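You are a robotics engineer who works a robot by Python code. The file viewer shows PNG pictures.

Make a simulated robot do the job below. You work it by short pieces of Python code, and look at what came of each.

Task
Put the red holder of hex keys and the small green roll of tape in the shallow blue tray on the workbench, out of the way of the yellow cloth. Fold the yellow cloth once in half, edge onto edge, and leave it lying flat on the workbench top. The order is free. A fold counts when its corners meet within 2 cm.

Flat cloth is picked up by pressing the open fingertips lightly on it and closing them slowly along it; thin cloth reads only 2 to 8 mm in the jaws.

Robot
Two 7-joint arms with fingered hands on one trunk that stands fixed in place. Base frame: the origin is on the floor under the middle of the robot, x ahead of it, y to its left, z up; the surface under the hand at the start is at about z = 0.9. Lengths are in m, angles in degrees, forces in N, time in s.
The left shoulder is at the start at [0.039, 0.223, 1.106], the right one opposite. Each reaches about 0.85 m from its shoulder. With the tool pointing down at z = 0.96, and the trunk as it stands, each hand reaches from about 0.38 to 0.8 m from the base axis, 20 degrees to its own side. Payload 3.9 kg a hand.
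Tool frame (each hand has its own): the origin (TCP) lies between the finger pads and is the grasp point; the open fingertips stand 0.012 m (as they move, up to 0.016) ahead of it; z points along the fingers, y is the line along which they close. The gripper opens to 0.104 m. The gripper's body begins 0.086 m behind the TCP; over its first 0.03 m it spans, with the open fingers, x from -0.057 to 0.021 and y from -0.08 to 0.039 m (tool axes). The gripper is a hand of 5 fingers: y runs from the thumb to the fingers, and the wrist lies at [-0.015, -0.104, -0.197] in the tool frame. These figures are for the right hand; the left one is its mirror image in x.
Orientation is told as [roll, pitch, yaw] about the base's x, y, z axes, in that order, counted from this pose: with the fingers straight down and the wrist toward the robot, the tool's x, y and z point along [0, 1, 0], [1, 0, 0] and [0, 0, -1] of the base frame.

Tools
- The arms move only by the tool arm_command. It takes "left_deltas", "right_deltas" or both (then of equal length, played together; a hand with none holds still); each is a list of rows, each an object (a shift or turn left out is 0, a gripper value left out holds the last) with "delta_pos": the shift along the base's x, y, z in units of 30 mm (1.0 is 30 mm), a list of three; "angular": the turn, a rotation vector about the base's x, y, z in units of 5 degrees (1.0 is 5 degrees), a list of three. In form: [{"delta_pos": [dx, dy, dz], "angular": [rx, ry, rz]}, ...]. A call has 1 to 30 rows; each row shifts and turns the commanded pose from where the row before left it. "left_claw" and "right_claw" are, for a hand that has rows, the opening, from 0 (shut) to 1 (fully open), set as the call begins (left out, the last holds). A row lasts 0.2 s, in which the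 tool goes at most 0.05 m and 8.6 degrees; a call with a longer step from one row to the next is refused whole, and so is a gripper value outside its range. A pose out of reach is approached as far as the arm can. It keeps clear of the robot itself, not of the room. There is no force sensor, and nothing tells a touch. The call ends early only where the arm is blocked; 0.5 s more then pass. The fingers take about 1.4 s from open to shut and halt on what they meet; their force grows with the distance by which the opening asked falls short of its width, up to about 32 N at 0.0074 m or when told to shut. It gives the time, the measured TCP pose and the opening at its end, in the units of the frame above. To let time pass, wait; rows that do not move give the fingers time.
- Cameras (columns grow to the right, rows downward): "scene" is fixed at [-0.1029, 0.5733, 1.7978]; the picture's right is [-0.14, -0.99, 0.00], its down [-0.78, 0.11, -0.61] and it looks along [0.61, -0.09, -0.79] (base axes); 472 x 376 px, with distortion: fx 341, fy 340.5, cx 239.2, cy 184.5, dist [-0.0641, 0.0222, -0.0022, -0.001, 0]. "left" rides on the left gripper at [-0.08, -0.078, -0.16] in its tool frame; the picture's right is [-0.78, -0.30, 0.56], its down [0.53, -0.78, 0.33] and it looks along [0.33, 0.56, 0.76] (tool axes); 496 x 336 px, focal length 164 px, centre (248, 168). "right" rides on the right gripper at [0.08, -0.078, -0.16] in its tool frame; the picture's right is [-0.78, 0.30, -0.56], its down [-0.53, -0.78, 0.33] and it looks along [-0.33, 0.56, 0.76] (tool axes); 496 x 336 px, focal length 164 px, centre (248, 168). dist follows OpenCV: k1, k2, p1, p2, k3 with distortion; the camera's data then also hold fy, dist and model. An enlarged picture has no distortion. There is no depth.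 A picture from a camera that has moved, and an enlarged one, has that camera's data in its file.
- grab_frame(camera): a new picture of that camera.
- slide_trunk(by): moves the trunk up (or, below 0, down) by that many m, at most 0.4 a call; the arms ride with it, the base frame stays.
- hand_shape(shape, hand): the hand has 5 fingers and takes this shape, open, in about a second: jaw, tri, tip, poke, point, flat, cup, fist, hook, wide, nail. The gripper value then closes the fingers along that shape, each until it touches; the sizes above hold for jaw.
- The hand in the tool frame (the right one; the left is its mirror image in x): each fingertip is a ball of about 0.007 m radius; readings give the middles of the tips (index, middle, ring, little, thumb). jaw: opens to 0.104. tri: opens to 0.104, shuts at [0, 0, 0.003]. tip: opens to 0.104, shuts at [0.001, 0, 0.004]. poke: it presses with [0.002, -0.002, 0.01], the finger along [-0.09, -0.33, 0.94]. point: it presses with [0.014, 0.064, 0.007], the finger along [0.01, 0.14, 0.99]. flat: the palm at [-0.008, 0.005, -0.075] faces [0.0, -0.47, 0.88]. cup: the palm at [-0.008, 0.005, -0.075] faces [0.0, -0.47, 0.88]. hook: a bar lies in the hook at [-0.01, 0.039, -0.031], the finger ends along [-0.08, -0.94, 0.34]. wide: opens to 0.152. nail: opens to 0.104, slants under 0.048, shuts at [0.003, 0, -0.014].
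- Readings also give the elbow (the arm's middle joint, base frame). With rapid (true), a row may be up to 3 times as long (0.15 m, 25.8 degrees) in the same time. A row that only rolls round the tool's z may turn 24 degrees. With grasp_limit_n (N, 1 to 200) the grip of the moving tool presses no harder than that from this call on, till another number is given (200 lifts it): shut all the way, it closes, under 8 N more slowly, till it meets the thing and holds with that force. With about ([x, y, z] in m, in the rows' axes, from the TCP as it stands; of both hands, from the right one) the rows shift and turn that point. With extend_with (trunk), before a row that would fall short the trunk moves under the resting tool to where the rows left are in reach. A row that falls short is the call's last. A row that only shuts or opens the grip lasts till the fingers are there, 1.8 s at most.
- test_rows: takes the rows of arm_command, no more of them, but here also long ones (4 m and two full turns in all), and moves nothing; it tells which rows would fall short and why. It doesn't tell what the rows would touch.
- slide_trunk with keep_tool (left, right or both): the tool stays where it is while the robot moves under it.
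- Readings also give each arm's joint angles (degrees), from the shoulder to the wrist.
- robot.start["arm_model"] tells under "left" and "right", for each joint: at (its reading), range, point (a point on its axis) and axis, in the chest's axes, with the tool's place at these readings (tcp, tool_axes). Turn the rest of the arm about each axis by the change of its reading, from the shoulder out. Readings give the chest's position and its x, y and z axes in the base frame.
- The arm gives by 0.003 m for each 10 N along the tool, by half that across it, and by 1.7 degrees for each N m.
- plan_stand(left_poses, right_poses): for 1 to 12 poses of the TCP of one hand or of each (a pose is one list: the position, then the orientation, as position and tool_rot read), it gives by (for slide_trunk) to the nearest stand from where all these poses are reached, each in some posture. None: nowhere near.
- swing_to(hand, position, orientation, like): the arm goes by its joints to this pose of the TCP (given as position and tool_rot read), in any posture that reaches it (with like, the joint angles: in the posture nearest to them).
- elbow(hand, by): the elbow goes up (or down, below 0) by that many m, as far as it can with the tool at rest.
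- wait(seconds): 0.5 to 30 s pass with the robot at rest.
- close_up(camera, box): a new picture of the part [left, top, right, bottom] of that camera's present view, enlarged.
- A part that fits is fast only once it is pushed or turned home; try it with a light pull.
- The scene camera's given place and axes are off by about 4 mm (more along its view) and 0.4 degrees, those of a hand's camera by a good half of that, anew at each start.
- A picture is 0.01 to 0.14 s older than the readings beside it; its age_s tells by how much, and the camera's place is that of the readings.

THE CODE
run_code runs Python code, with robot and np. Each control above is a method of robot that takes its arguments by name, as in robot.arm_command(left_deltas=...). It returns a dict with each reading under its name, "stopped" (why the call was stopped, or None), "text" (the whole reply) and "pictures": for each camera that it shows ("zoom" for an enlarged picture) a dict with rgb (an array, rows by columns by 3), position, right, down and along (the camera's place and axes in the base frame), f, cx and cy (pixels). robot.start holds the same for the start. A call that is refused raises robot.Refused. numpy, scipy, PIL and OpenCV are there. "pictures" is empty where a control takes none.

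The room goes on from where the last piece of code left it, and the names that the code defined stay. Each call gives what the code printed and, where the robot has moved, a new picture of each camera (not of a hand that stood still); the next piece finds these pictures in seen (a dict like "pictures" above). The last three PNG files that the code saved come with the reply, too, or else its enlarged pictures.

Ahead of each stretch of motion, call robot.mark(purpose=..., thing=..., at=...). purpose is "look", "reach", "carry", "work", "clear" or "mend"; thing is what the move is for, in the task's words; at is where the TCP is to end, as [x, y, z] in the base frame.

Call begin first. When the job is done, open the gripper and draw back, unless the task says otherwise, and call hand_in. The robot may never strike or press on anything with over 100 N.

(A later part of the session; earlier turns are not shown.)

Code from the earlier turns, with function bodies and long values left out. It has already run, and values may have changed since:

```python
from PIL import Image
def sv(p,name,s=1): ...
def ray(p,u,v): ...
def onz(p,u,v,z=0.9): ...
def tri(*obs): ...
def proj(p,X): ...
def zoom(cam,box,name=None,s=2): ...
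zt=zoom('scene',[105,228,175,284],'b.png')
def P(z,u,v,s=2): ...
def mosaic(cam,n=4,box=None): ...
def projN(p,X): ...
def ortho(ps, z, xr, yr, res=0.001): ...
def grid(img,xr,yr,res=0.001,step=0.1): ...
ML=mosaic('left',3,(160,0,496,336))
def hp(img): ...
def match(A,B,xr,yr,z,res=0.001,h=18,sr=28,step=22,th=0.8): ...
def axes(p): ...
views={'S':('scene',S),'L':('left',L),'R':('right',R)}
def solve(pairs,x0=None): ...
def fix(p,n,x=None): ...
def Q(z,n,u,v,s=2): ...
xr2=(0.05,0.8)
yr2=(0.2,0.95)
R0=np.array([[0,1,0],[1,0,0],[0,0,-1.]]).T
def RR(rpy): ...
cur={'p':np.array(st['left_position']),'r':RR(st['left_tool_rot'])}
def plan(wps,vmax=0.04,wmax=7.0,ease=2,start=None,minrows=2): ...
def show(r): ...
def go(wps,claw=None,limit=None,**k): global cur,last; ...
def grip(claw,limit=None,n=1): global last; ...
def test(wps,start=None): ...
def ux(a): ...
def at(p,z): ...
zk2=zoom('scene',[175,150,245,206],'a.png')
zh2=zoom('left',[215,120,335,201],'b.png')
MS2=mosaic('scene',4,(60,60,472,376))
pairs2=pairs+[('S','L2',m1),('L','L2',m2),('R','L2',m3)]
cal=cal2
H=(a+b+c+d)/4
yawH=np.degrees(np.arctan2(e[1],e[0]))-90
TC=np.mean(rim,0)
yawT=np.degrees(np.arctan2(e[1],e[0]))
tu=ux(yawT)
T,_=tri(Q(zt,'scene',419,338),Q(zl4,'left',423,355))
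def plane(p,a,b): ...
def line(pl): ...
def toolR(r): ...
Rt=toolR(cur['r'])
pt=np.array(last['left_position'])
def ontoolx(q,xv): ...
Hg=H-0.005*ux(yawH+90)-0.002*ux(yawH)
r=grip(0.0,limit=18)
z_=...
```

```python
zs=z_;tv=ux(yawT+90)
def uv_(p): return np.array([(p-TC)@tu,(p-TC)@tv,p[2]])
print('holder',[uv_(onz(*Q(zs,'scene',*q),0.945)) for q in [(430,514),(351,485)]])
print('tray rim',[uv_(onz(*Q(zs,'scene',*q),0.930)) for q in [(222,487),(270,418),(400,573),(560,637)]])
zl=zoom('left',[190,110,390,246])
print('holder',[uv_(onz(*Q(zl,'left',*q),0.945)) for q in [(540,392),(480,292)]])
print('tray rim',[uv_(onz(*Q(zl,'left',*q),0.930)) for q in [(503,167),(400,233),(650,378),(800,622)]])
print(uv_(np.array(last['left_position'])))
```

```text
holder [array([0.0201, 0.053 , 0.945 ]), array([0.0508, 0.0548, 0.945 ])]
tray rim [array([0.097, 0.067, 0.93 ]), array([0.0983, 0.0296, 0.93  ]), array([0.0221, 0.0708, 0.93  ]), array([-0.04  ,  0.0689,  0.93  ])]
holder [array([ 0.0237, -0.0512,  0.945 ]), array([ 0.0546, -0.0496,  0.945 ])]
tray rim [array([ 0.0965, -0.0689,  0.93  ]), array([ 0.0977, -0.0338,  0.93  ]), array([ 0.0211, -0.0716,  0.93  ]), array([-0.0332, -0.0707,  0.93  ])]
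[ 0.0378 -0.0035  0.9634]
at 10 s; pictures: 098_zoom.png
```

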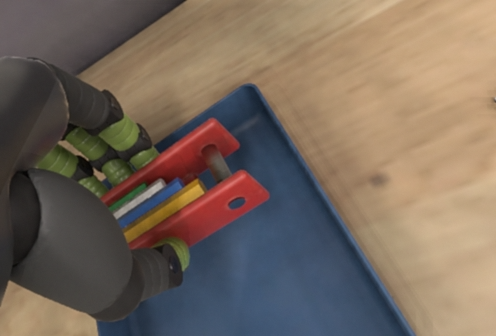

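```python
PH=TC+0.0425*tu-0.005*tv
go([(at(PH,0.9205),[0,-6,yawT])],vmax=0.014,ease=1)
robot.mark(purpose='clear',thing='red holder of hex keys',at=at(PH,0.97).tolist())
grip(0.46)
Tg=T-0.004*tv
robot.mark(purpose='reach',thing='small green roll of tape',at=at(Tg,0.9155).tolist())
rows,end=plan([(at(PH,0.96),[0,-6,yawT]),(at(PH+0.06*ux(135),0.985),[0,-5,yawT]),(at(Tg+0.05*ux(-50),0.98),[0,0,yawT]),(at(Tg,0.955),[0,0,yawT])],vmax=0.04)
k=4
print([np.round(cur['p']+np.sum([r['delta_pos'] for r in rows[:i+1]],0)*.03,3).tolist() for i in range(6)])
r=robot.arm_command(left_deltas=rows[:3]);show(r)
if not r['stopped']:
    last=robot.arm_command(left_deltas=rows[3:],left_claw=0.80);show(last);cur=end
z_=zoom('left',[200,130,340,225],'a.png');zs=zoom('scene',[215,130,305,202],'b.png');zs2=zoom('scene',[100,210,190,282],'c.png')
```

```text
t 11.5 stop None pos [0.6533, 0.4137, 0.923] rot [0.1, -5.9, 52.8] w 0.0328 elbow [0.2903, 0.4008, 1.2137] q [-58.4, 144.7, 40.0, 71.2, 75.9, -61.9, 93.7]
t 12.9 stop None pos [0.6545, 0.4147, 0.9215] rot [0.2, -5.9, 52.8] w 0.0478 elbow [0.2924, 0.4007, 1.2157] q [-58.7, 144.8, 40.0, 70.9, 75.9, -61.8, 93.7]
[[-0.0058, 0.0307, 0.0039], [0.0109, 0.0306, 0.0035], [0.0271, 0.0322, -0.0002], [0.0435, 0.0329, -0.0126], [0.0011, -0.0324, 0.0027]]
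[[0.656, 0.416, 0.933], [0.656, 0.416, 0.959], [0.634, 0.437, 0.98], [0.608, 0.465, 0.985], [0.584, 0.495, 0.985], [0.56, 0.525, 0.985]]
t 14.0 stop None pos [0.6314, 0.4361, 0.9809] rot [-0.4, -5.5, 52.8] w 0.0482 elbow [0.2612, 0.426, 1.2436] q [-50.0, 139.8, 39.8, 75.4, 78.0, -65.6, 88.0]
t 17.3 stop None pos [0.3562, 0.7999, 0.9568] rot [-0.2, -0.1, 52.8] w 0.0855 elbow [0.0501, 0.5495, 1.0681] q [-6.9, 81.9, 36.7, 63.4, 59.1, -72.3, 20.0]
at 17 s; pictures: scene, left, a.png, b.png, c.png
```

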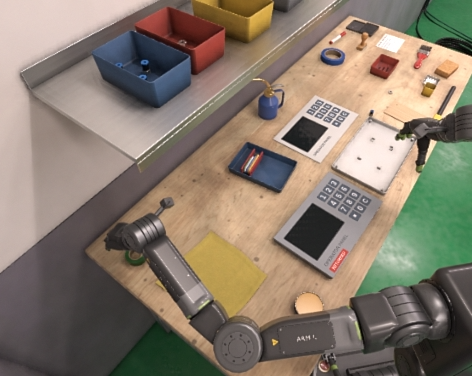

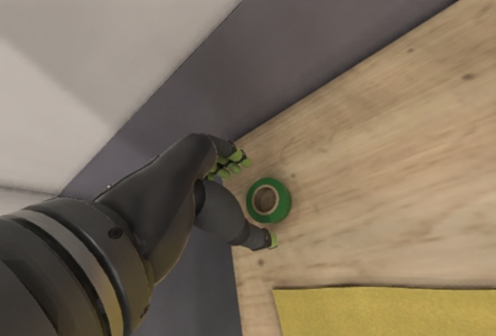

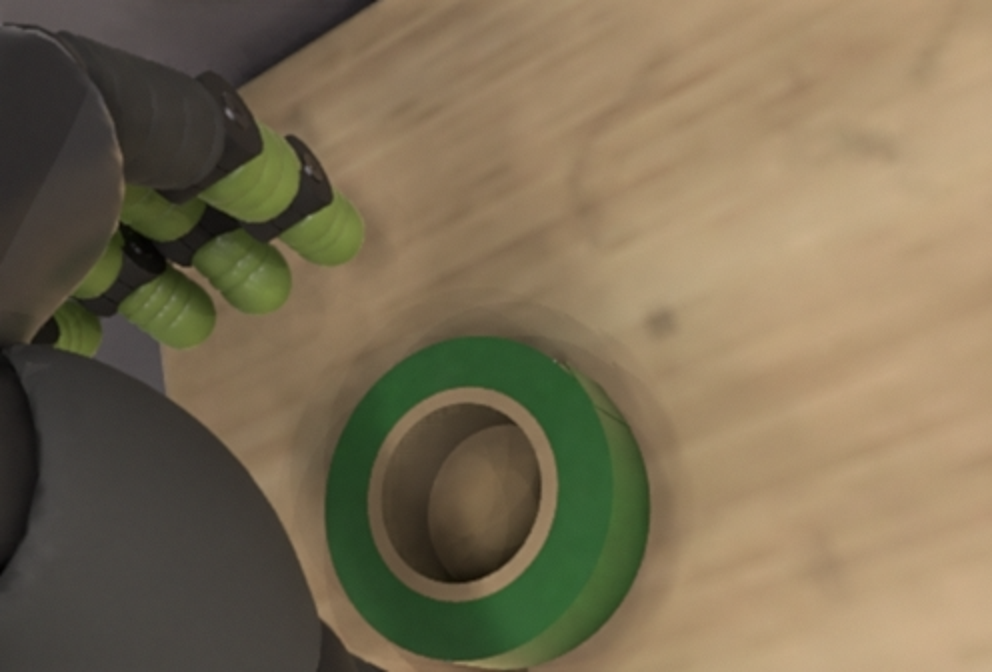

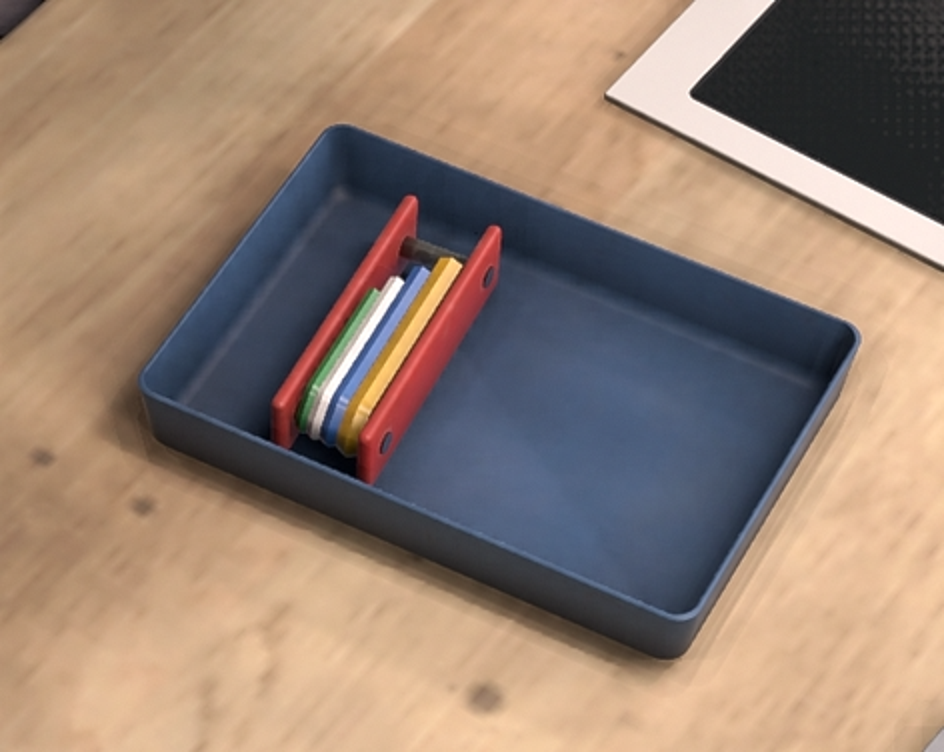

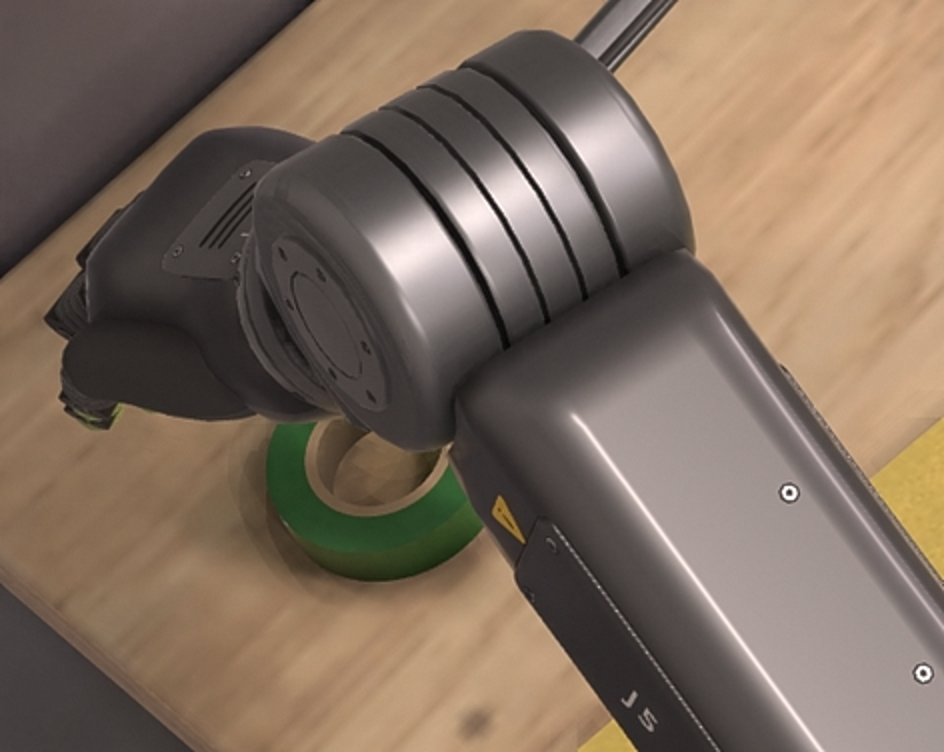

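```python
zt3=z_
print(onz(*Q(zt3,'left',463,494),0.9194),tri(Q(zt,'scene',419,338),Q(zt3,'left',463,494)),T)
Lp3=robot.grab_frame(camera='left')['pictures']['left']
ML3=mosaic('left',3,(200,40,496,336));views['L3']=('left',Lp3)
xr3=(0.0,0.8);yr3=(0.3,1.05)
a_=ortho(MS2,0.903,xr3,yr3);b_=ortho(ML3,0.903,xr3,yr3);c_=ortho(ML,0.903,xr3,yr3)
m4=match(a_,b_,xr3,yr3,0.903,th=0.7,step=12);m5=match(c_,b_,xr3,yr3,0.903,th=0.7,step=12)
print([(len(m),sum(k[2] for k in m)) for m in (m4,m5)])
pairs3=pairs2+[('S','L3',m4),('L','L3',m5)]
cal3=solve(pairs3,cal)
print('holder near side',[uv_(onz(*Q(zs,'scene',*q),0.931)) for q in [(367,435),(500,228)]],'near rim',[uv_(onz(*Q(zs,'scene',*q),0.930)) for q in [(712,585),(845,362)]])
Image.fromarray(grid(ortho([fix(p,'left',cal3) for p in ML3],cal3[18],xr2,yr2,0.0008),xr2,yr2,0.0008)).save('a.png')
```

```text
[0.3564 0.8027 0.9194] (array([0.3565, 0.8043, 0.9173]), [0.00037173584341242014, 0.00037173584341207655]) [0.3556 0.8041 0.9192]
[(162, np.int64(140)), (59, np.int64(27))]
med res 0.00018823139326107352 n 1603 z 0.9011246716202512 +- 0.0015895024755711244
[[-0.0016  0.0036 -0.0113 -0.007   0.003  -0.0003]
 [-0.003   0.0038  0.0024 -0.0023  0.0032  0.0026]
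 [ 0.0005 -0.0029  0.0033 -0.0008  0.0004 -0.0012]]
holder near side [array([0.0229, 0.0511, 0.931 ]), array([ 0.0263, -0.0504,  0.931 ])] near rim [array([-0.0985,  0.0515,  0.93  ]), array([-0.0982, -0.0529,  0.93  ])]
at 17 s; pictures: a.png
```

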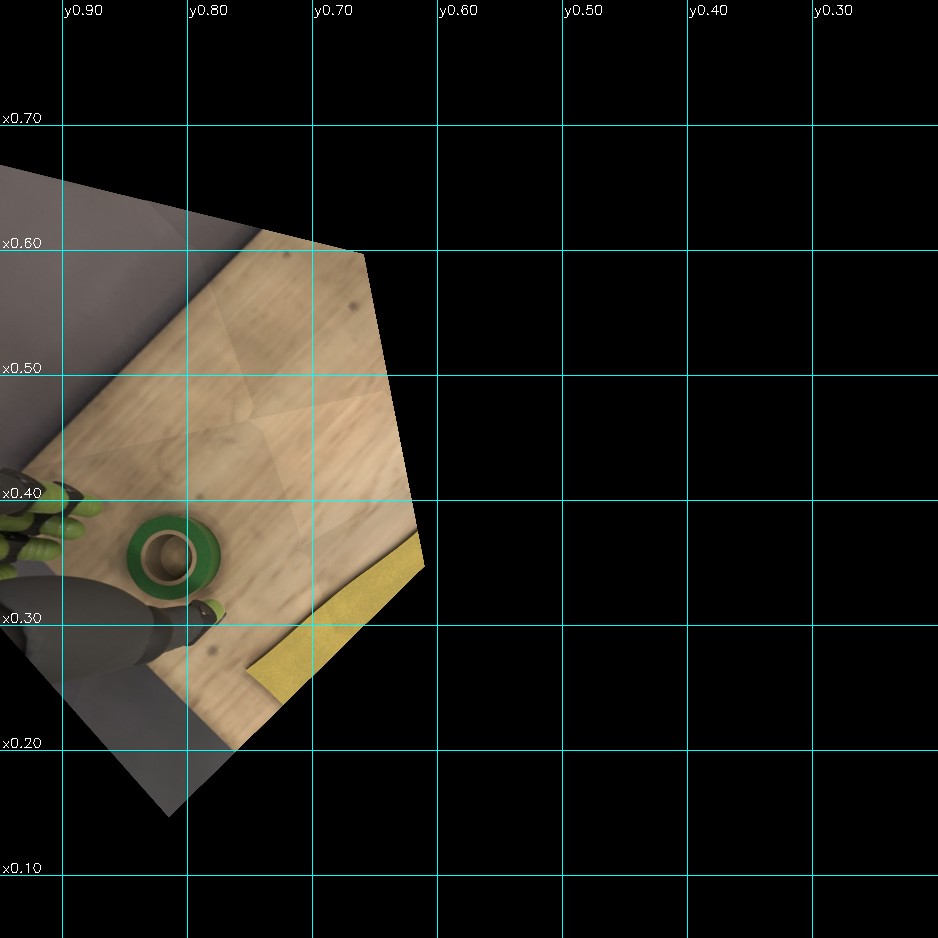

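```python
T=np.array([0.3562,0.8035,0]);Tg=T-0.003*tv
go([(at(Tg,0.9145),[0,0,yawT])],vmax=0.016,ease=1)
r=grip(0.0,limit=10)
if 0.052<r['left_width']<0.066:
    PT=TC-0.040*tu-0.003*tv
    robot.mark(purpose='carry',thing='small green roll of tape',at=at(PT,0.918).tolist())
    go([(at(Tg+0.012*ux(-55),0.955),[0,0,yawT]),(at(Tg+0.10*ux(-58),0.98),[0,0,yawT]),(at(PT+0.07*ux(122),0.98),[0,0,yawT]),(at(PT,0.958),[0,0,yawT])],vmax=0.038)
    zl=zoom('left',[190,110,390,246],'a.png');zs=zoom('scene',[215,125,305,197],'b.png')
```

```text
t 18.7 stop None pos [0.3565, 0.799, 0.9168] rot [-0.2, -0.1, 52.7] w 0.0855 elbow [0.039, 0.5435, 1.0482] q [-7.6, 78.4, 34.7, 64.5, 57.4, -68.6, 20.9]
t 20.9 stop None pos [0.3566, 0.7992, 0.9169] rot [-0.2, -0.1, 52.8] w 0.053 elbow [0.039, 0.5435, 1.0482] q [-7.6, 78.4, 34.7, 64.5, 57.4, -68.6, 20.9]
[[-0.0063, 0.0312, 0.0043], [0.0119, 0.0298, 0.0038], [0.0266, 0.0247, -0.0001], [0.0429, 0.0431, -0.0125], [-0.0012, -0.0393, 0.0031]]
t 24.8 stop None pos [0.6026, 0.3485, 0.9595] rot [-0.2, -0.1, 52.8] w 0.0526 elbow [0.2661, 0.4117, 1.251] q [-48.9, 143.1, 42.5, 85.5, 81.8, -71.1, 97.6]
at 25 s; pictures: scene, left, a.png, b.png
```

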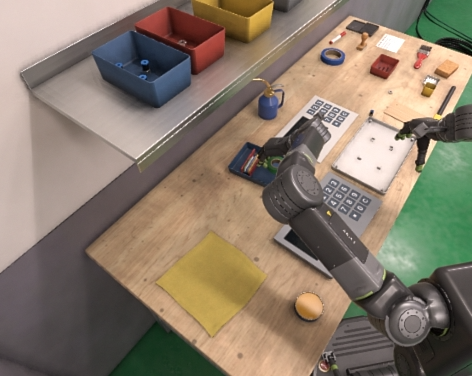

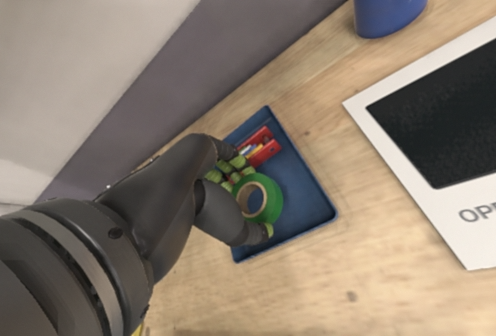

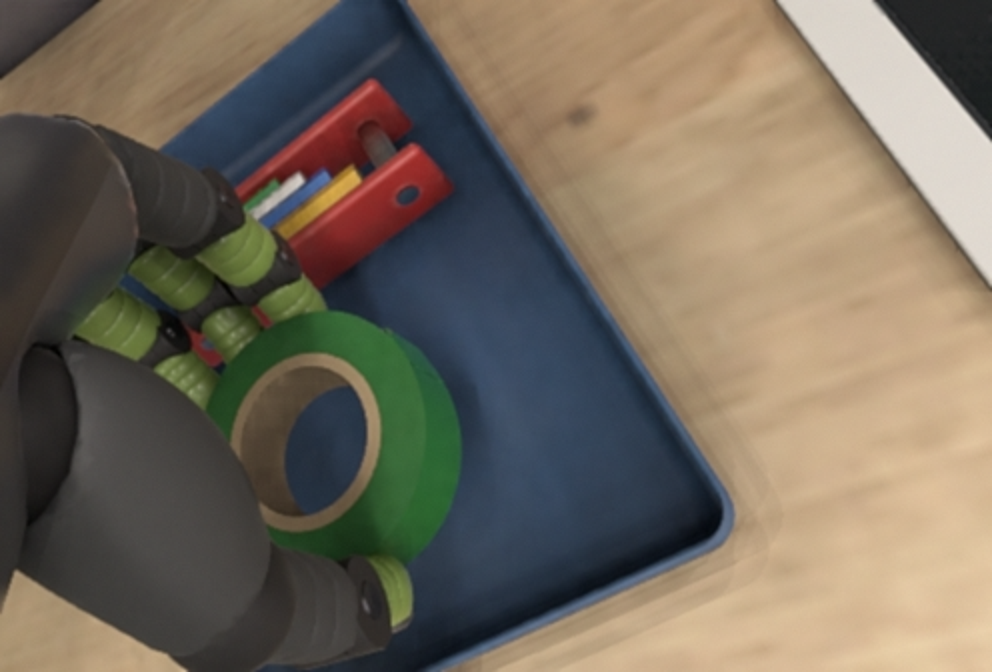

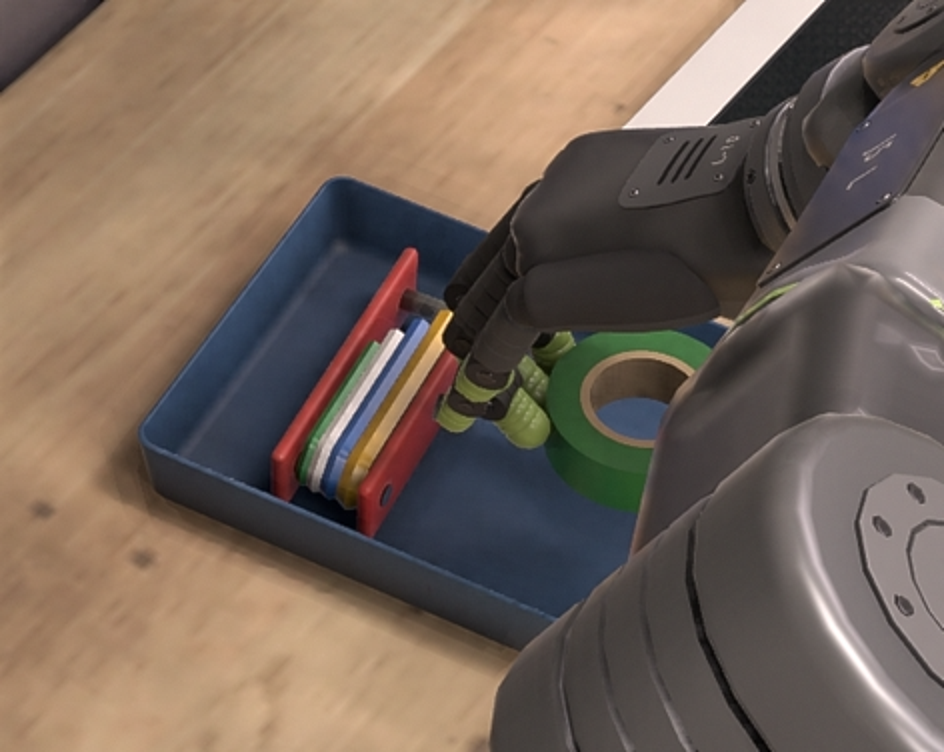

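```python
PT=TC-0.037*tu-0.003*tv
go([(at(PT,0.9172),[0,0,yawT])],vmax=0.014,ease=1)
robot.mark(purpose='clear',thing='small green roll of tape',at=at(PT,0.97).tolist())
grip(0.66)
zl=zoom('left',[190,110,390,246],'a.png')
MS3=mosaic('scene',6,(145,220,275,345))
xr4=(0.05,0.47);yr4=(0.39,0.81)
OC=ortho([fix(p,'scene',cal3) for p in MS3],cal3[18]+0.002,xr4,yr4,0.0004)
Image.fromarray(grid(OC,xr4,yr4,0.0004)).save('b.png')
```

```text
t 26.6 stop None pos [0.6042, 0.3516, 0.919] rot [-0.2, -0.2, 52.8] w 0.052 elbow [0.2803, 0.4089, 1.2322] q [-52.9, 143.4, 41.0, 85.5, 78.9, -67.5, 101.1]
t 28.1 stop None pos [0.6039, 0.3521, 0.9188] rot [-0.2, -0.1, 52.8] w 0.0708 elbow [0.2803, 0.4089, 1.2322] q [-52.9, 143.3, 40.9, 85.6, 78.8, -67.5, 101.2]
[[-0.0061, 0.0422, 0.0038], [0.0128, 0.041, 0.0039], [0.0274, 0.0418, 0.0006], [0.0427, 0.0442, -0.0128], [-0.0007, -0.0423, 0.0028]]
at 28 s; pictures: scene, left, a.png, b.png
```

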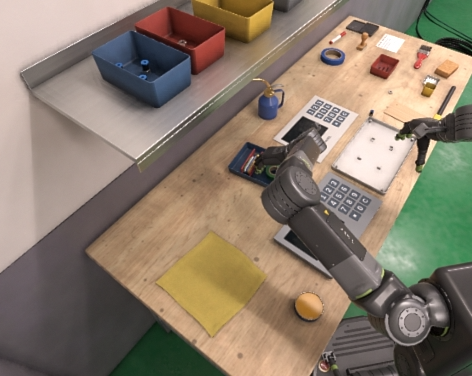

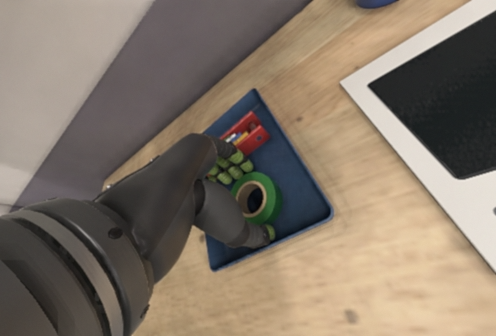

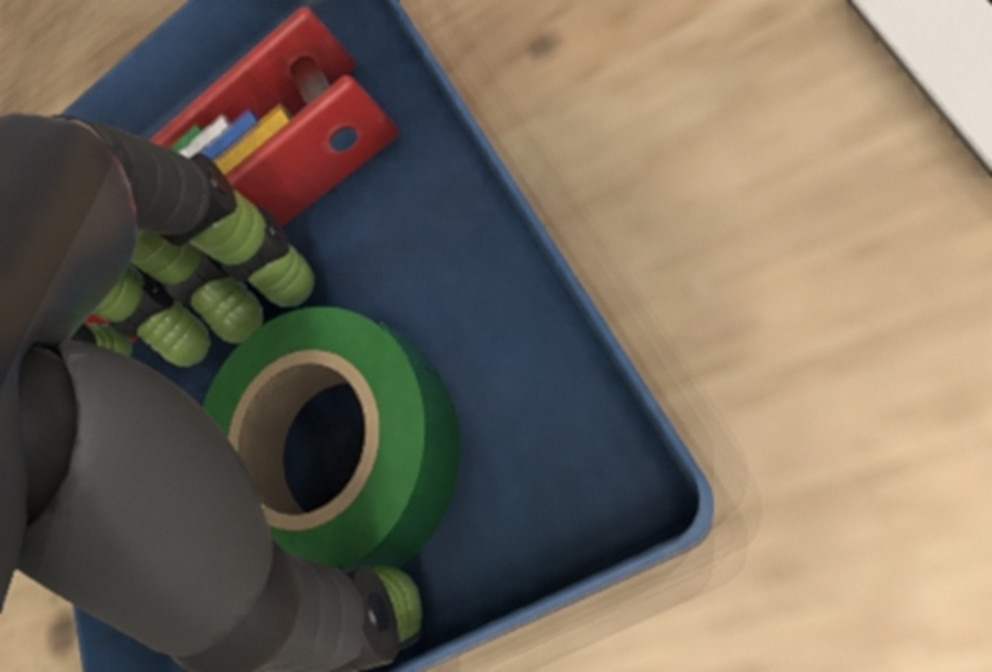

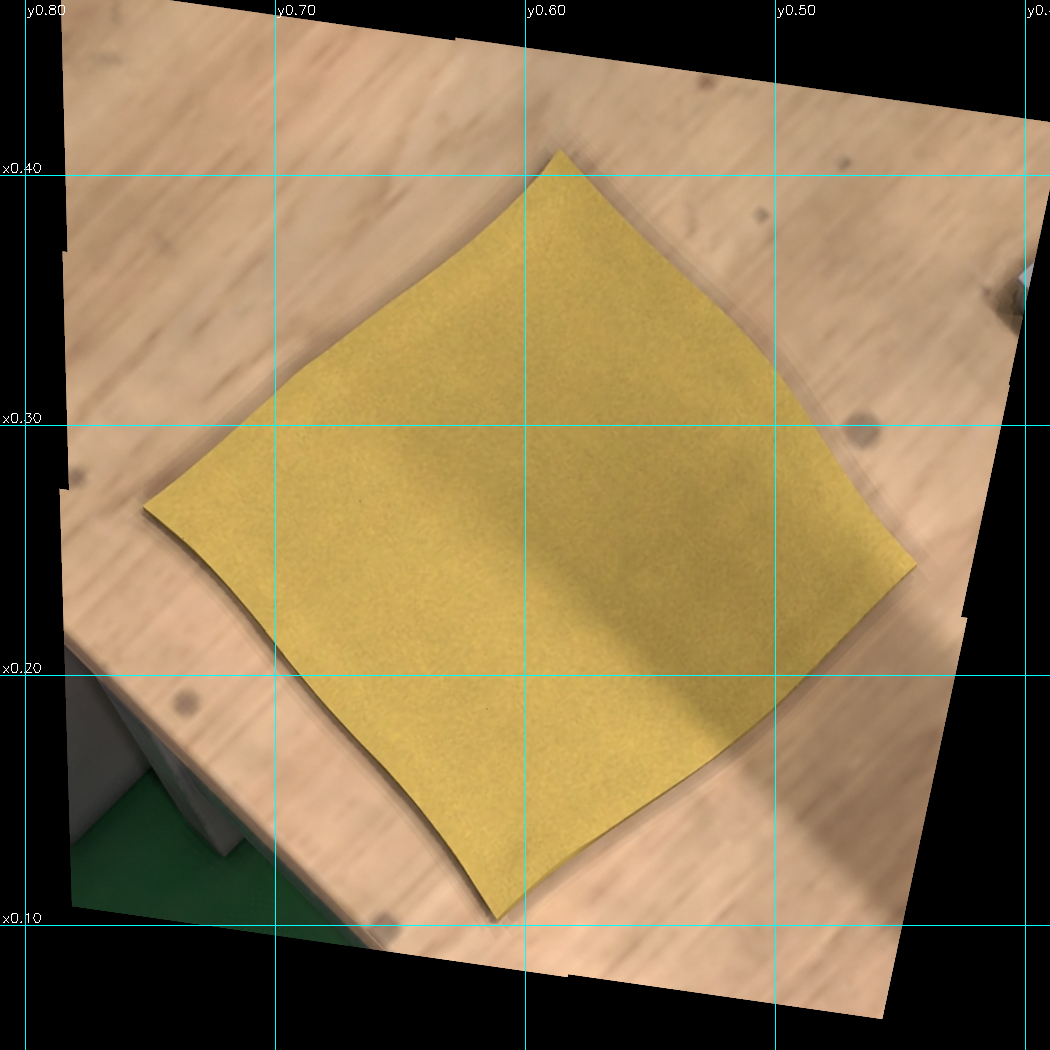

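```python
cal=cal3;ZT=cal[18]
cA,cB,cC,cD=[np.array(v) for v in ([0.4104,0.586,0],[0.2672,0.7528,0],[0.1024,0.6112,0],[0.244,0.4432,0])]
print(robot.plan_stand(right_poses=[[*at(cD,.915),0,0,60],[*at(cA,.915),0,-30,65]])['text'])
for nm,a,b,yaw,sg in (('AB->CD',(cA+cB)/2,(cC+cD)/2,40.6,-1),('BC->AD',(cB+cC)/2,(cA+cD)/2,130.6,-1),('CD->AB',(cC+cD)/2,(cA+cB)/2,40.6,1),('AD->BC y130',(cA+cD)/2,(cB+cC)/2,130.6,1)):
  for tilt in (25,40):
    d=(b-a)/np.linalg.norm(b-a)
    print(nm,tilt);test([(at(PT,.98),[0,0,yawT]),(at(a+.03*d,.97),[0,0,yaw]),(at(a+.03*d,.915),[0,0,yaw]),(at((a+b)/2,1.0),[0,sg*tilt/2,yaw]),(at(b-.03*d,.935),[0,sg*tilt,yaw]),(at(b+.02*d,.96),[0,sg*tilt,yaw])])
```

```text
by: None
AB->CD 25
left hand would fall short: row 5, 6 (row 5: joint 4 at its end (1 is at the shoulder); short by 0.023 m and 3.0 degrees; the last pose is in reach with the trunk moved by -0.15 m; with extend_with the robot looks for a place from which the rows are in reach)
left fingertips at the last pose, as now bent (base frame): [[0.19, 0.533, 0.976], [0.178, 0.546, 0.975], [0.167, 0.557, 0.979], [0.154, 0.567, 0.992], [0.128, 0.488, 0.941]]
AB->CD 40
left hand would fall short: row 5, 6 (row 5: joint 4 at its end (1 is at the shoulder); short by 0.046 m and 9.0 degrees; the last pose is in reach with the trunk moved by 0.1 m; with extend_with the robot looks for a place from which the rows are in reach)
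left fingertips at the last pose, as now bent (base frame): [[0.186, 0.53, 0.985], [0.174, 0.543, 0.985], [0.163, 0.553, 0.988], [0.147, 0.561, 1.0], [0.133, 0.492, 0.932]]
BC->AD 25
every row is in reach
left fingertips at the last pose, as now bent (base frame): [[0.317, 0.531, 0.976], [0.304, 0.519, 0.975], [0.293, 0.509, 0.979], [0.283, 0.496, 0.992], [0.362, 0.469, 0.941]]
BC->AD 40
every row is in reach
left fingertips at the last pose, as now bent (base frame): [[0.32, 0.528, 0.985], [0.307, 0.515, 0.985], [0.297, 0.504, 0.988], [0.289, 0.489, 1.0], [0.358, 0.474, 0.932]]
CD->AB 25
every row is in reach
left fingertips at the last pose, as now bent (base frame): [[0.383, 0.7, 0.94], [0.371, 0.713, 0.94], [0.363, 0.726, 0.944], [0.358, 0.743, 0.955], [0.322, 0.655, 0.976]]
CD->AB 40
every row is in reach
left fingertips at the last pose, as now bent (base frame): [[0.378, 0.695, 0.931], [0.366, 0.708, 0.932], [0.358, 0.722, 0.934], [0.355, 0.74, 0.943], [0.326, 0.658, 0.986]]
AD->BC y130 25
every row is in reach
left fingertips at the last pose, as now bent (base frame): [[0.15, 0.727, 0.94], [0.137, 0.714, 0.94], [0.124, 0.706, 0.944], [0.107, 0.702, 0.955], [0.195, 0.665, 0.976]]
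AD->BC y130 40
every row is in reach
left fingertips at the last pose, as now bent (base frame): [[0.155, 0.721, 0.931], [0.142, 0.709, 0.932], [0.128, 0.702, 0.934], [0.109, 0.699, 0.943], [0.192, 0.669, 0.986]]
at 28 s; pictures: scene
```

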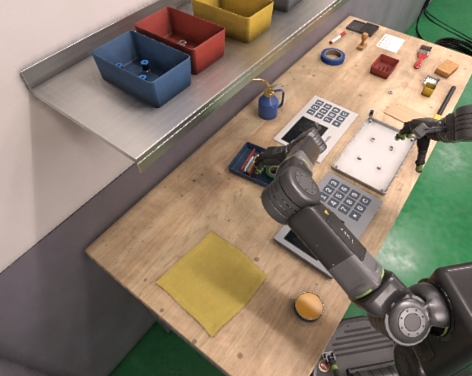

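```python
mBC=(cB+cC)/2;mAD=(cA+cD)/2;e=(mBC-mAD)/np.linalg.norm(mBC-mAD);yawC=np.degrees(np.arctan2(e[1],e[0]));ex=ux(yawC+90)
G=mBC-0.033*e-0.002*ex;print(G,yawC)
robot.mark(purpose='reach',thing='yellow cloth',at=at(G,0.912).tolist())
wps=[(at(PT,0.958),[0,0,yawT]),(at(PT+0.07*ux(143),0.985),[0,0,yawT+10]),(at(G-0.07*ux(143),0.975),[0,0,yawC-8]),(at(G,0.94),[0,0,yawC])]
rows,end=plan(wps,vmax=0.04,wmax=7.5)
print(len(rows),robot.test_rows(left_deltas=rows)['text'])
r=robot.arm_command(left_deltas=rows[:2]);show(r)
if not r['stopped']:
    last=robot.arm_command(left_deltas=rows[2:],left_claw=0.33);show(last);cur=end;print(last['left_fingertips'])
zl=zoom('left',[170,120,370,256],'a.png');zs=zoom('scene',[215,130,305,202],'b.png');zs2=zoom('scene',[140,225,280,337],'c.png')
```

```text
[0.2077 0.6582 0.    ] 130.38638699412394
17 every row is in reach
left fingertips at the last pose, as now bent (base frame): [[0.183, 0.692, 0.937], [0.17, 0.68, 0.937], [0.158, 0.671, 0.941], [0.144, 0.662, 0.954], [0.233, 0.624, 0.938]]
t 29.0 stop None pos [0.6036, 0.3528, 0.955] rot [-0.2, -0.1, 52.7] w 0.0707 elbow [0.2695, 0.4148, 1.2414] q [-49.8, 142.7, 43.0, 84.9, 81.1, -70.9, 97.3]
t 33.1 stop None pos [0.2056, 0.6549, 0.9414] rot [-0.2, -0.1, 130.3] w 0.0332 elbow [-0.0168, 0.5107, 1.2511] q [31.9, 120.6, -46.9, 107.0, 82.7, -90.0, 130.1]
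[[-0.0056, 0.0244, 0.0037], [0.0107, 0.0239, 0.0042], [0.0269, 0.0249, -0.0003], [0.042, 0.0267, -0.0116], [-0.0002, -0.0253, 0.0028]]
at 33 s; pictures: scene, left, a.png, b.png, c.png
```

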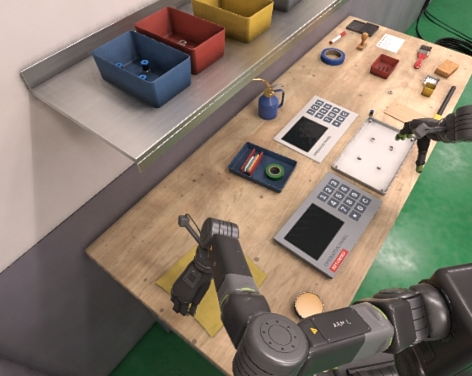

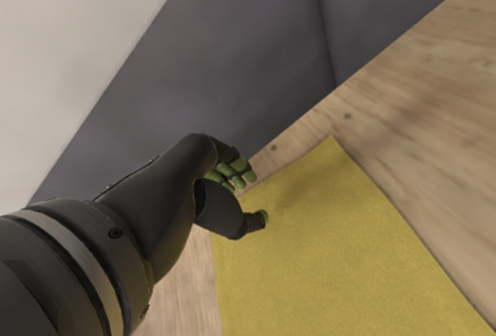

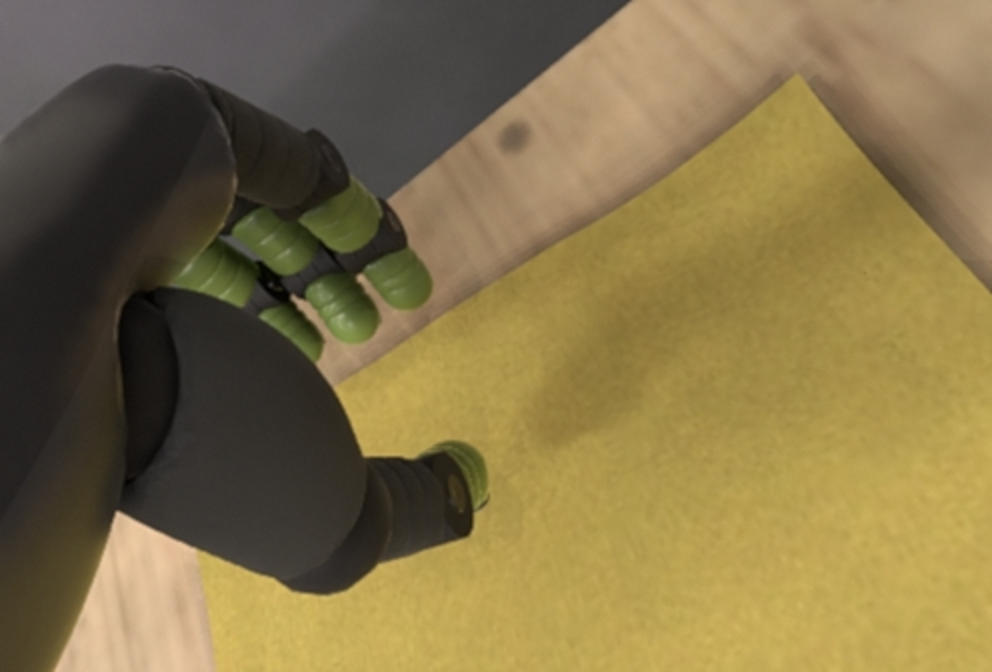

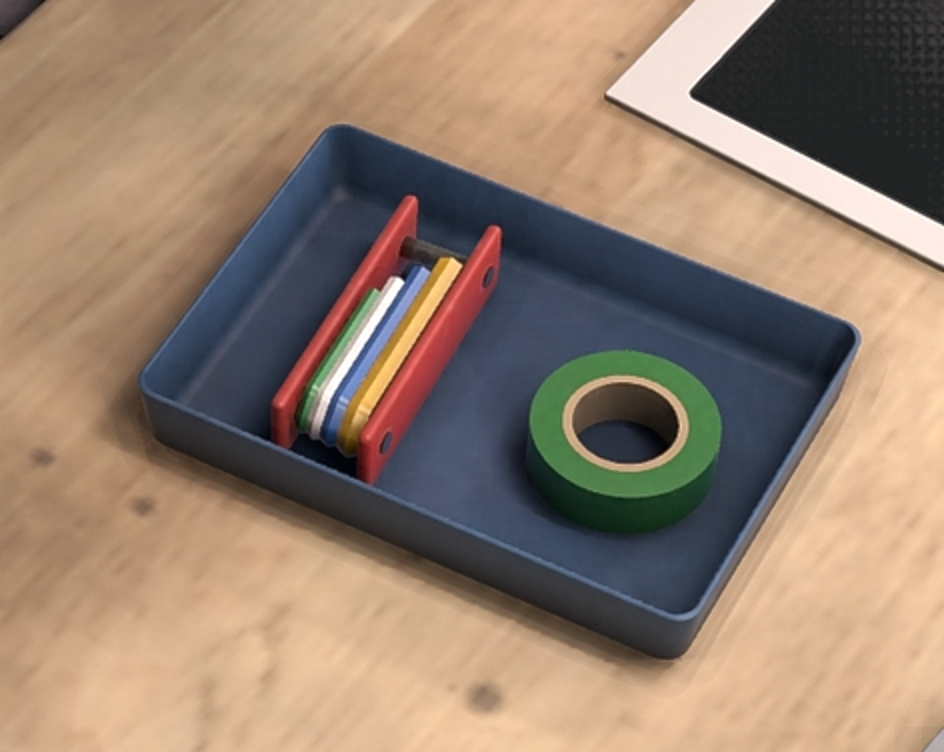

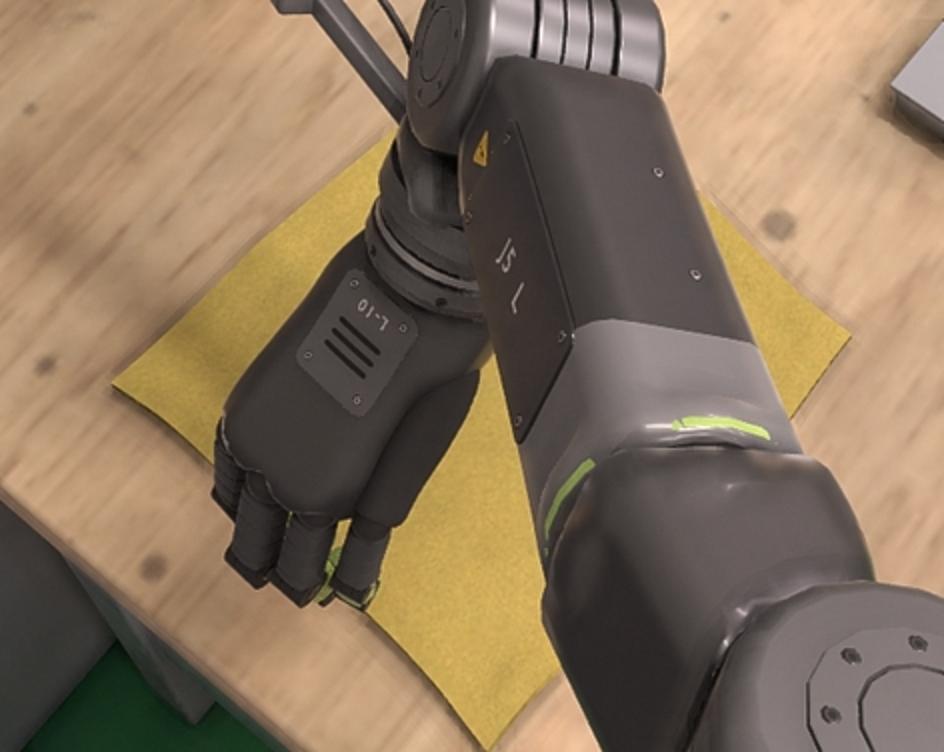

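```python
def ce(p): return np.array([(p-mAD)@e,(p-mAD)@ex,p[2]])   # along fold direction from the AD edge, lateral
print('corners',[ce(c) for c in (cA,cB,cC,cD)])
print('B by hand cam',ce(onz(*Q(zl,'left',797,73),ZT+.003)),'edge',[ce(onz(*Q(zl,'left',*q),ZT+.003)) for q in [(345,381),(450,310),(550,246)]])
print('B tri',tri(Q(zl,'left',797,73),Q(zs2,'scene',112,383)),'knot',tri(Q(zl,'left',514,136),Q(zs2,'scene',152,567)))
def tips(r):
    Rt=toolR(RR(r['left_tool_rot']));return [np.array(r['left_position'])+Rt@np.array(t) for t in r['left_fingertips']]
print([ce(t) for t in tips(last)])
print([proj(fix(zl,'left'),t)*2 for t in tips(last)])
```

```text
corners [array([ 0.0005, -0.1096,  0.    ]), array([ 0.2203, -0.1086,  0.    ]), array([0.2192, 0.1086, 0.    ]), array([-0.0005,  0.1096,  0.    ])]
B by hand cam [ 0.2214 -0.108   0.9041] edge [array([0.2154, 0.0428, 0.9041]), array([0.2169, 0.002 , 0.9041]), array([ 0.2172, -0.0327,  0.9041])]
B tri (array([0.2663, 0.752 , 0.9058]), [0.0002653599820695683, 0.00026535998206925936]) knot (array([0.1894, 0.7359, 0.9016]), [0.0004354283227816012, 0.0004354283227815096])
[array([ 0.2101, -0.0039,  0.9378]), array([0.2096, 0.0124, 0.9372]), array([0.2106, 0.0286, 0.9416]), array([0.2124, 0.0437, 0.9529]), array([0.1604, 0.0015, 0.9386])]
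[array([413.3037, 285.9993]), array([365.5462, 320.4164]), array([307.3277, 343.8092]), array([234.9792, 356.5197]), array([463.3978, 480.3478])]
at 33 s; pictures: none, as the robot has not moved
```

```python
go([(at(G,0.911),[0,0,yawC])],vmax=0.009,ease=1)
print(last['left_fingertips']);print([ce(t) for t in tips(last)])
zl=zoom('left',[200,140,320,221],'a.png')
```

```text
t 34.4 stop None pos [0.2055, 0.6561, 0.9143] rot [-0.3, 0.0, 130.3] w 0.0336 elbow [-0.0103, 0.5187, 1.2391] q [31.1, 118.4, -49.7, 107.2, 80.5, -87.3, 132.7]
[[-0.0056, 0.0244, 0.0037], [0.0107, 0.0239, 0.0042], [0.0269, 0.0249, -0.0003], [0.042, 0.0267, -0.0116], [-0.0008, -0.0252, 0.003]]
[array([ 0.211 , -0.0046,  0.9106]), array([0.2105, 0.0117, 0.91  ]), array([0.2116, 0.0279, 0.9145]), array([0.2134, 0.043 , 0.9257]), array([0.1614, 0.0002, 0.9113])]
at 34 s; pictures: scene, left, a.png
```

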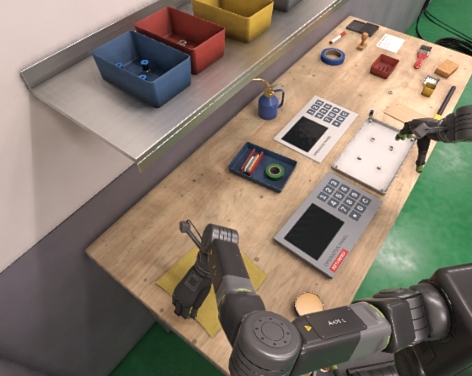

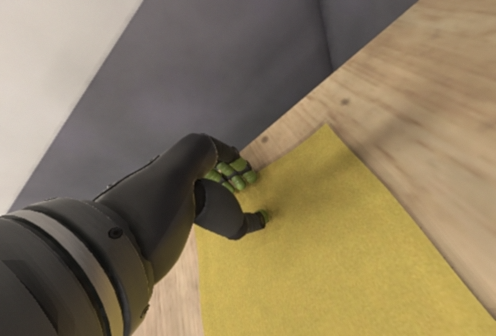

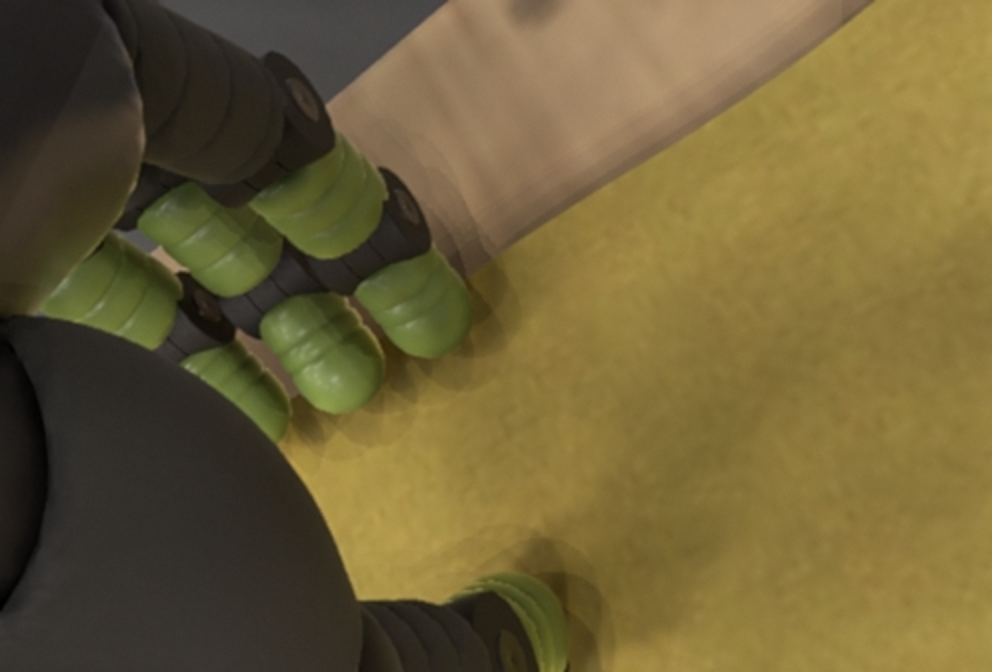

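```python
go([(at(G,0.9088),[0,1.5,yawC])],vmax=0.009,ease=0,minrows=1)
print(last['left_fingertips']);print([ce(t) for t in tips(last)])
zl=zoom('left',[200,150,320,231],'a.png')
```

```text
t 35.1 stop None pos [0.2051, 0.6569, 0.9143] rot [-0.3, 1.2, 130.4] w 0.0351 elbow [-0.0112, 0.5188, 1.2383] q [31.8, 118.6, -50.4, 106.7, 81.2, -86.3, 131.8]
[[-0.0064, 0.023, 0.0041], [0.0107, 0.0223, 0.0045], [0.0271, 0.0225, 0.0003], [0.0416, 0.0265, -0.0128], [0.0002, -0.0254, 0.0028]]
[array([ 0.2104, -0.0056,  0.9098]), array([0.2097, 0.0115, 0.9093]), array([0.21  , 0.0279, 0.9134]), array([0.2142, 0.0425, 0.9263]), array([0.162, 0.001, 0.912])]
at 35 s; pictures: scene, a.png
```

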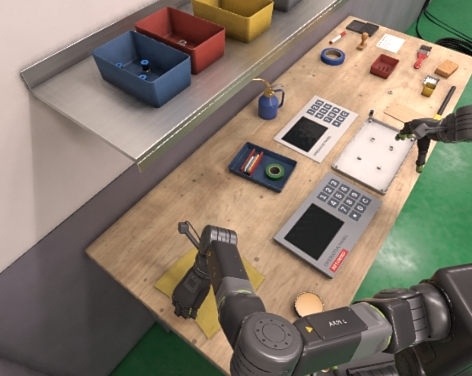

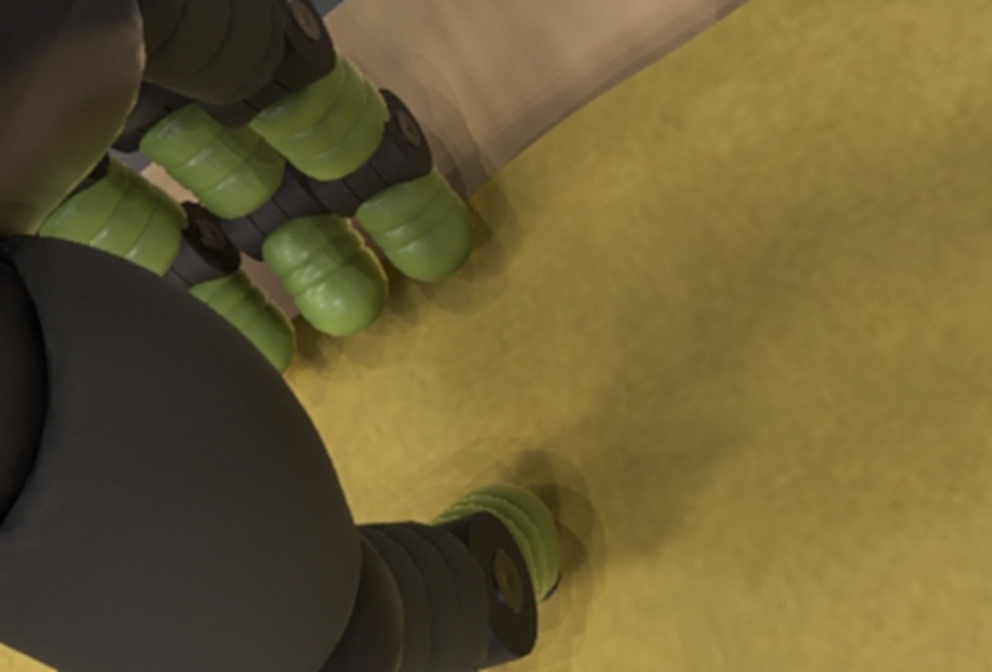

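```python
robot.mark(purpose='work',thing='yellow cloth',at=at(G,0.912).tolist())
grip(0.0,limit=7.5)
print([ce(t) for t in tips(last)])
zl=zoom('left',[200,130,350,231],'a.png');zs2=zoom('scene',[140,225,280,337],'b.png')
```

```text
t 36.3 stop None pos [0.2065, 0.6569, 0.913] rot [-0.3, 1.1, 130.4] w 0.0223 elbow [-0.0112, 0.5188, 1.2383] q [31.8, 118.6, -50.6, 106.7, 81.2, -86.2, 131.9]
[[-0.0056, 0.0141, 0.0026], [0.0109, 0.0171, 0.0038], [0.0271, 0.015, 0.0004], [0.0417, 0.0158, -0.0123], [-0.0007, -0.011, 0.0011]]
[array([ 0.2006, -0.0059,  0.9102]), array([0.2036, 0.0106, 0.9088]), array([0.2016, 0.0268, 0.9122]), array([0.2026, 0.0415, 0.9248]), array([ 0.1756, -0.001 ,  0.9121])]
at 37 s; pictures: scene, left, a.png, b.png
```

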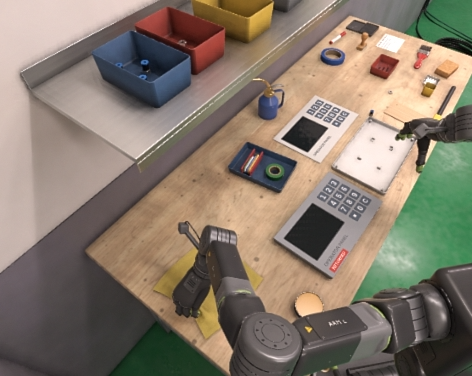

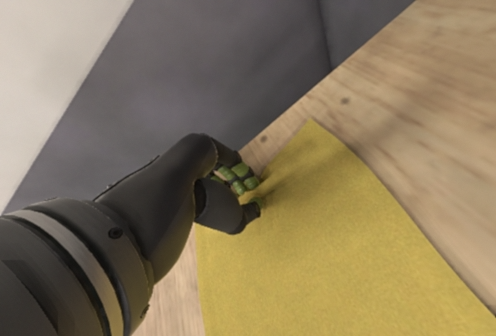

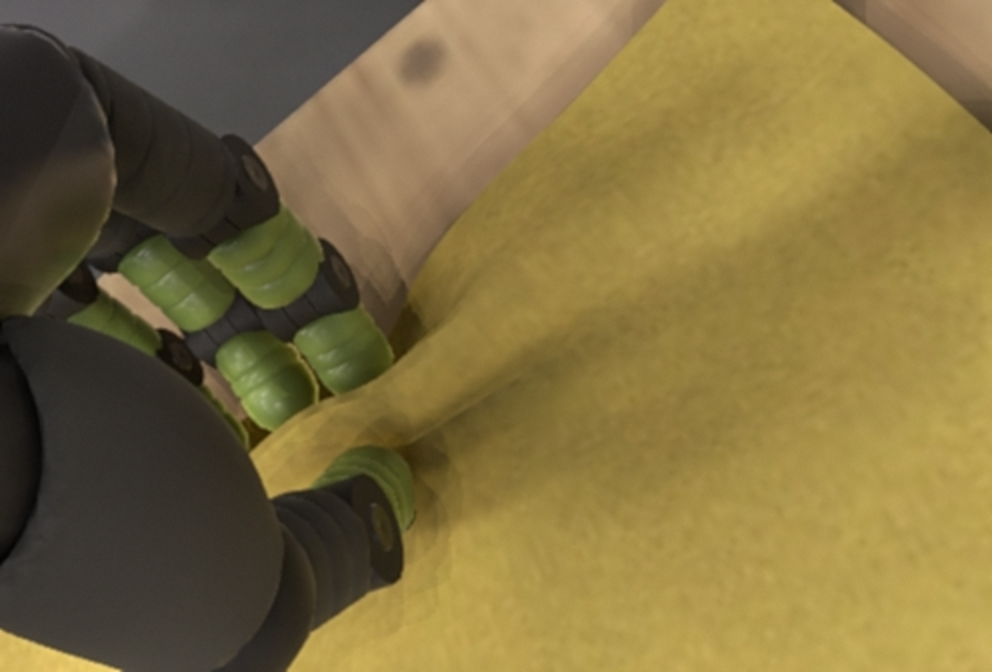

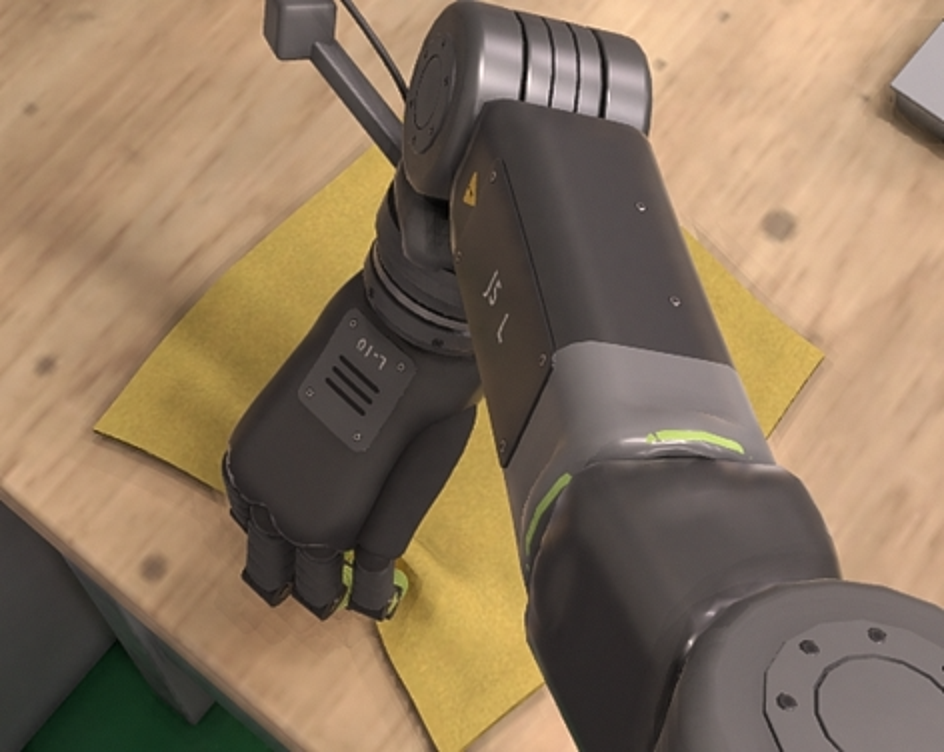

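```python
rows=[{'delta_pos':[0,0,0.001/0.03]},{'delta_pos':[0,0,0.001/0.03]},{'delta_pos':[0,0,0]},{'delta_pos':[0,0,0]}]
last=robot.arm_command(left_deltas=rows,left_claw=0.0,grasp_limit_n=22);show(last);cur['p']=cur['p']+[0,0,0.002]
print(last['left_fingertips']);print([ce(t) for t in tips(last)])
zl=zoom('left',[200,130,350,231],'a.png');zs2=zoom('scene',[140,225,280,337],'b.png')
```

```text
t 37.9 stop None pos [0.2049, 0.6556, 0.9125] rot [-0.2, 1.3, 130.3] w 0.0079 elbow [-0.0113, 0.5175, 1.2404] q [31.9, 118.8, -50.6, 106.9, 81.5, -86.2, 131.8]
[[-0.0069, 0.0099, 0.0031], [0.0112, 0.0087, 0.0023], [0.0271, 0.0071, -0.0003], [0.0432, 0.0078, -0.0121], [-0.0011, -0.0051, -0.0001]]
[array([ 0.1965, -0.0051,  0.9092]), array([0.1953, 0.013 , 0.91  ]), array([0.1938, 0.0289, 0.9125]), array([0.1948, 0.045 , 0.9243]), array([0.1815, 0.0007, 0.9127])]
at 38 s; pictures: scene, left, a.png, b.png
```

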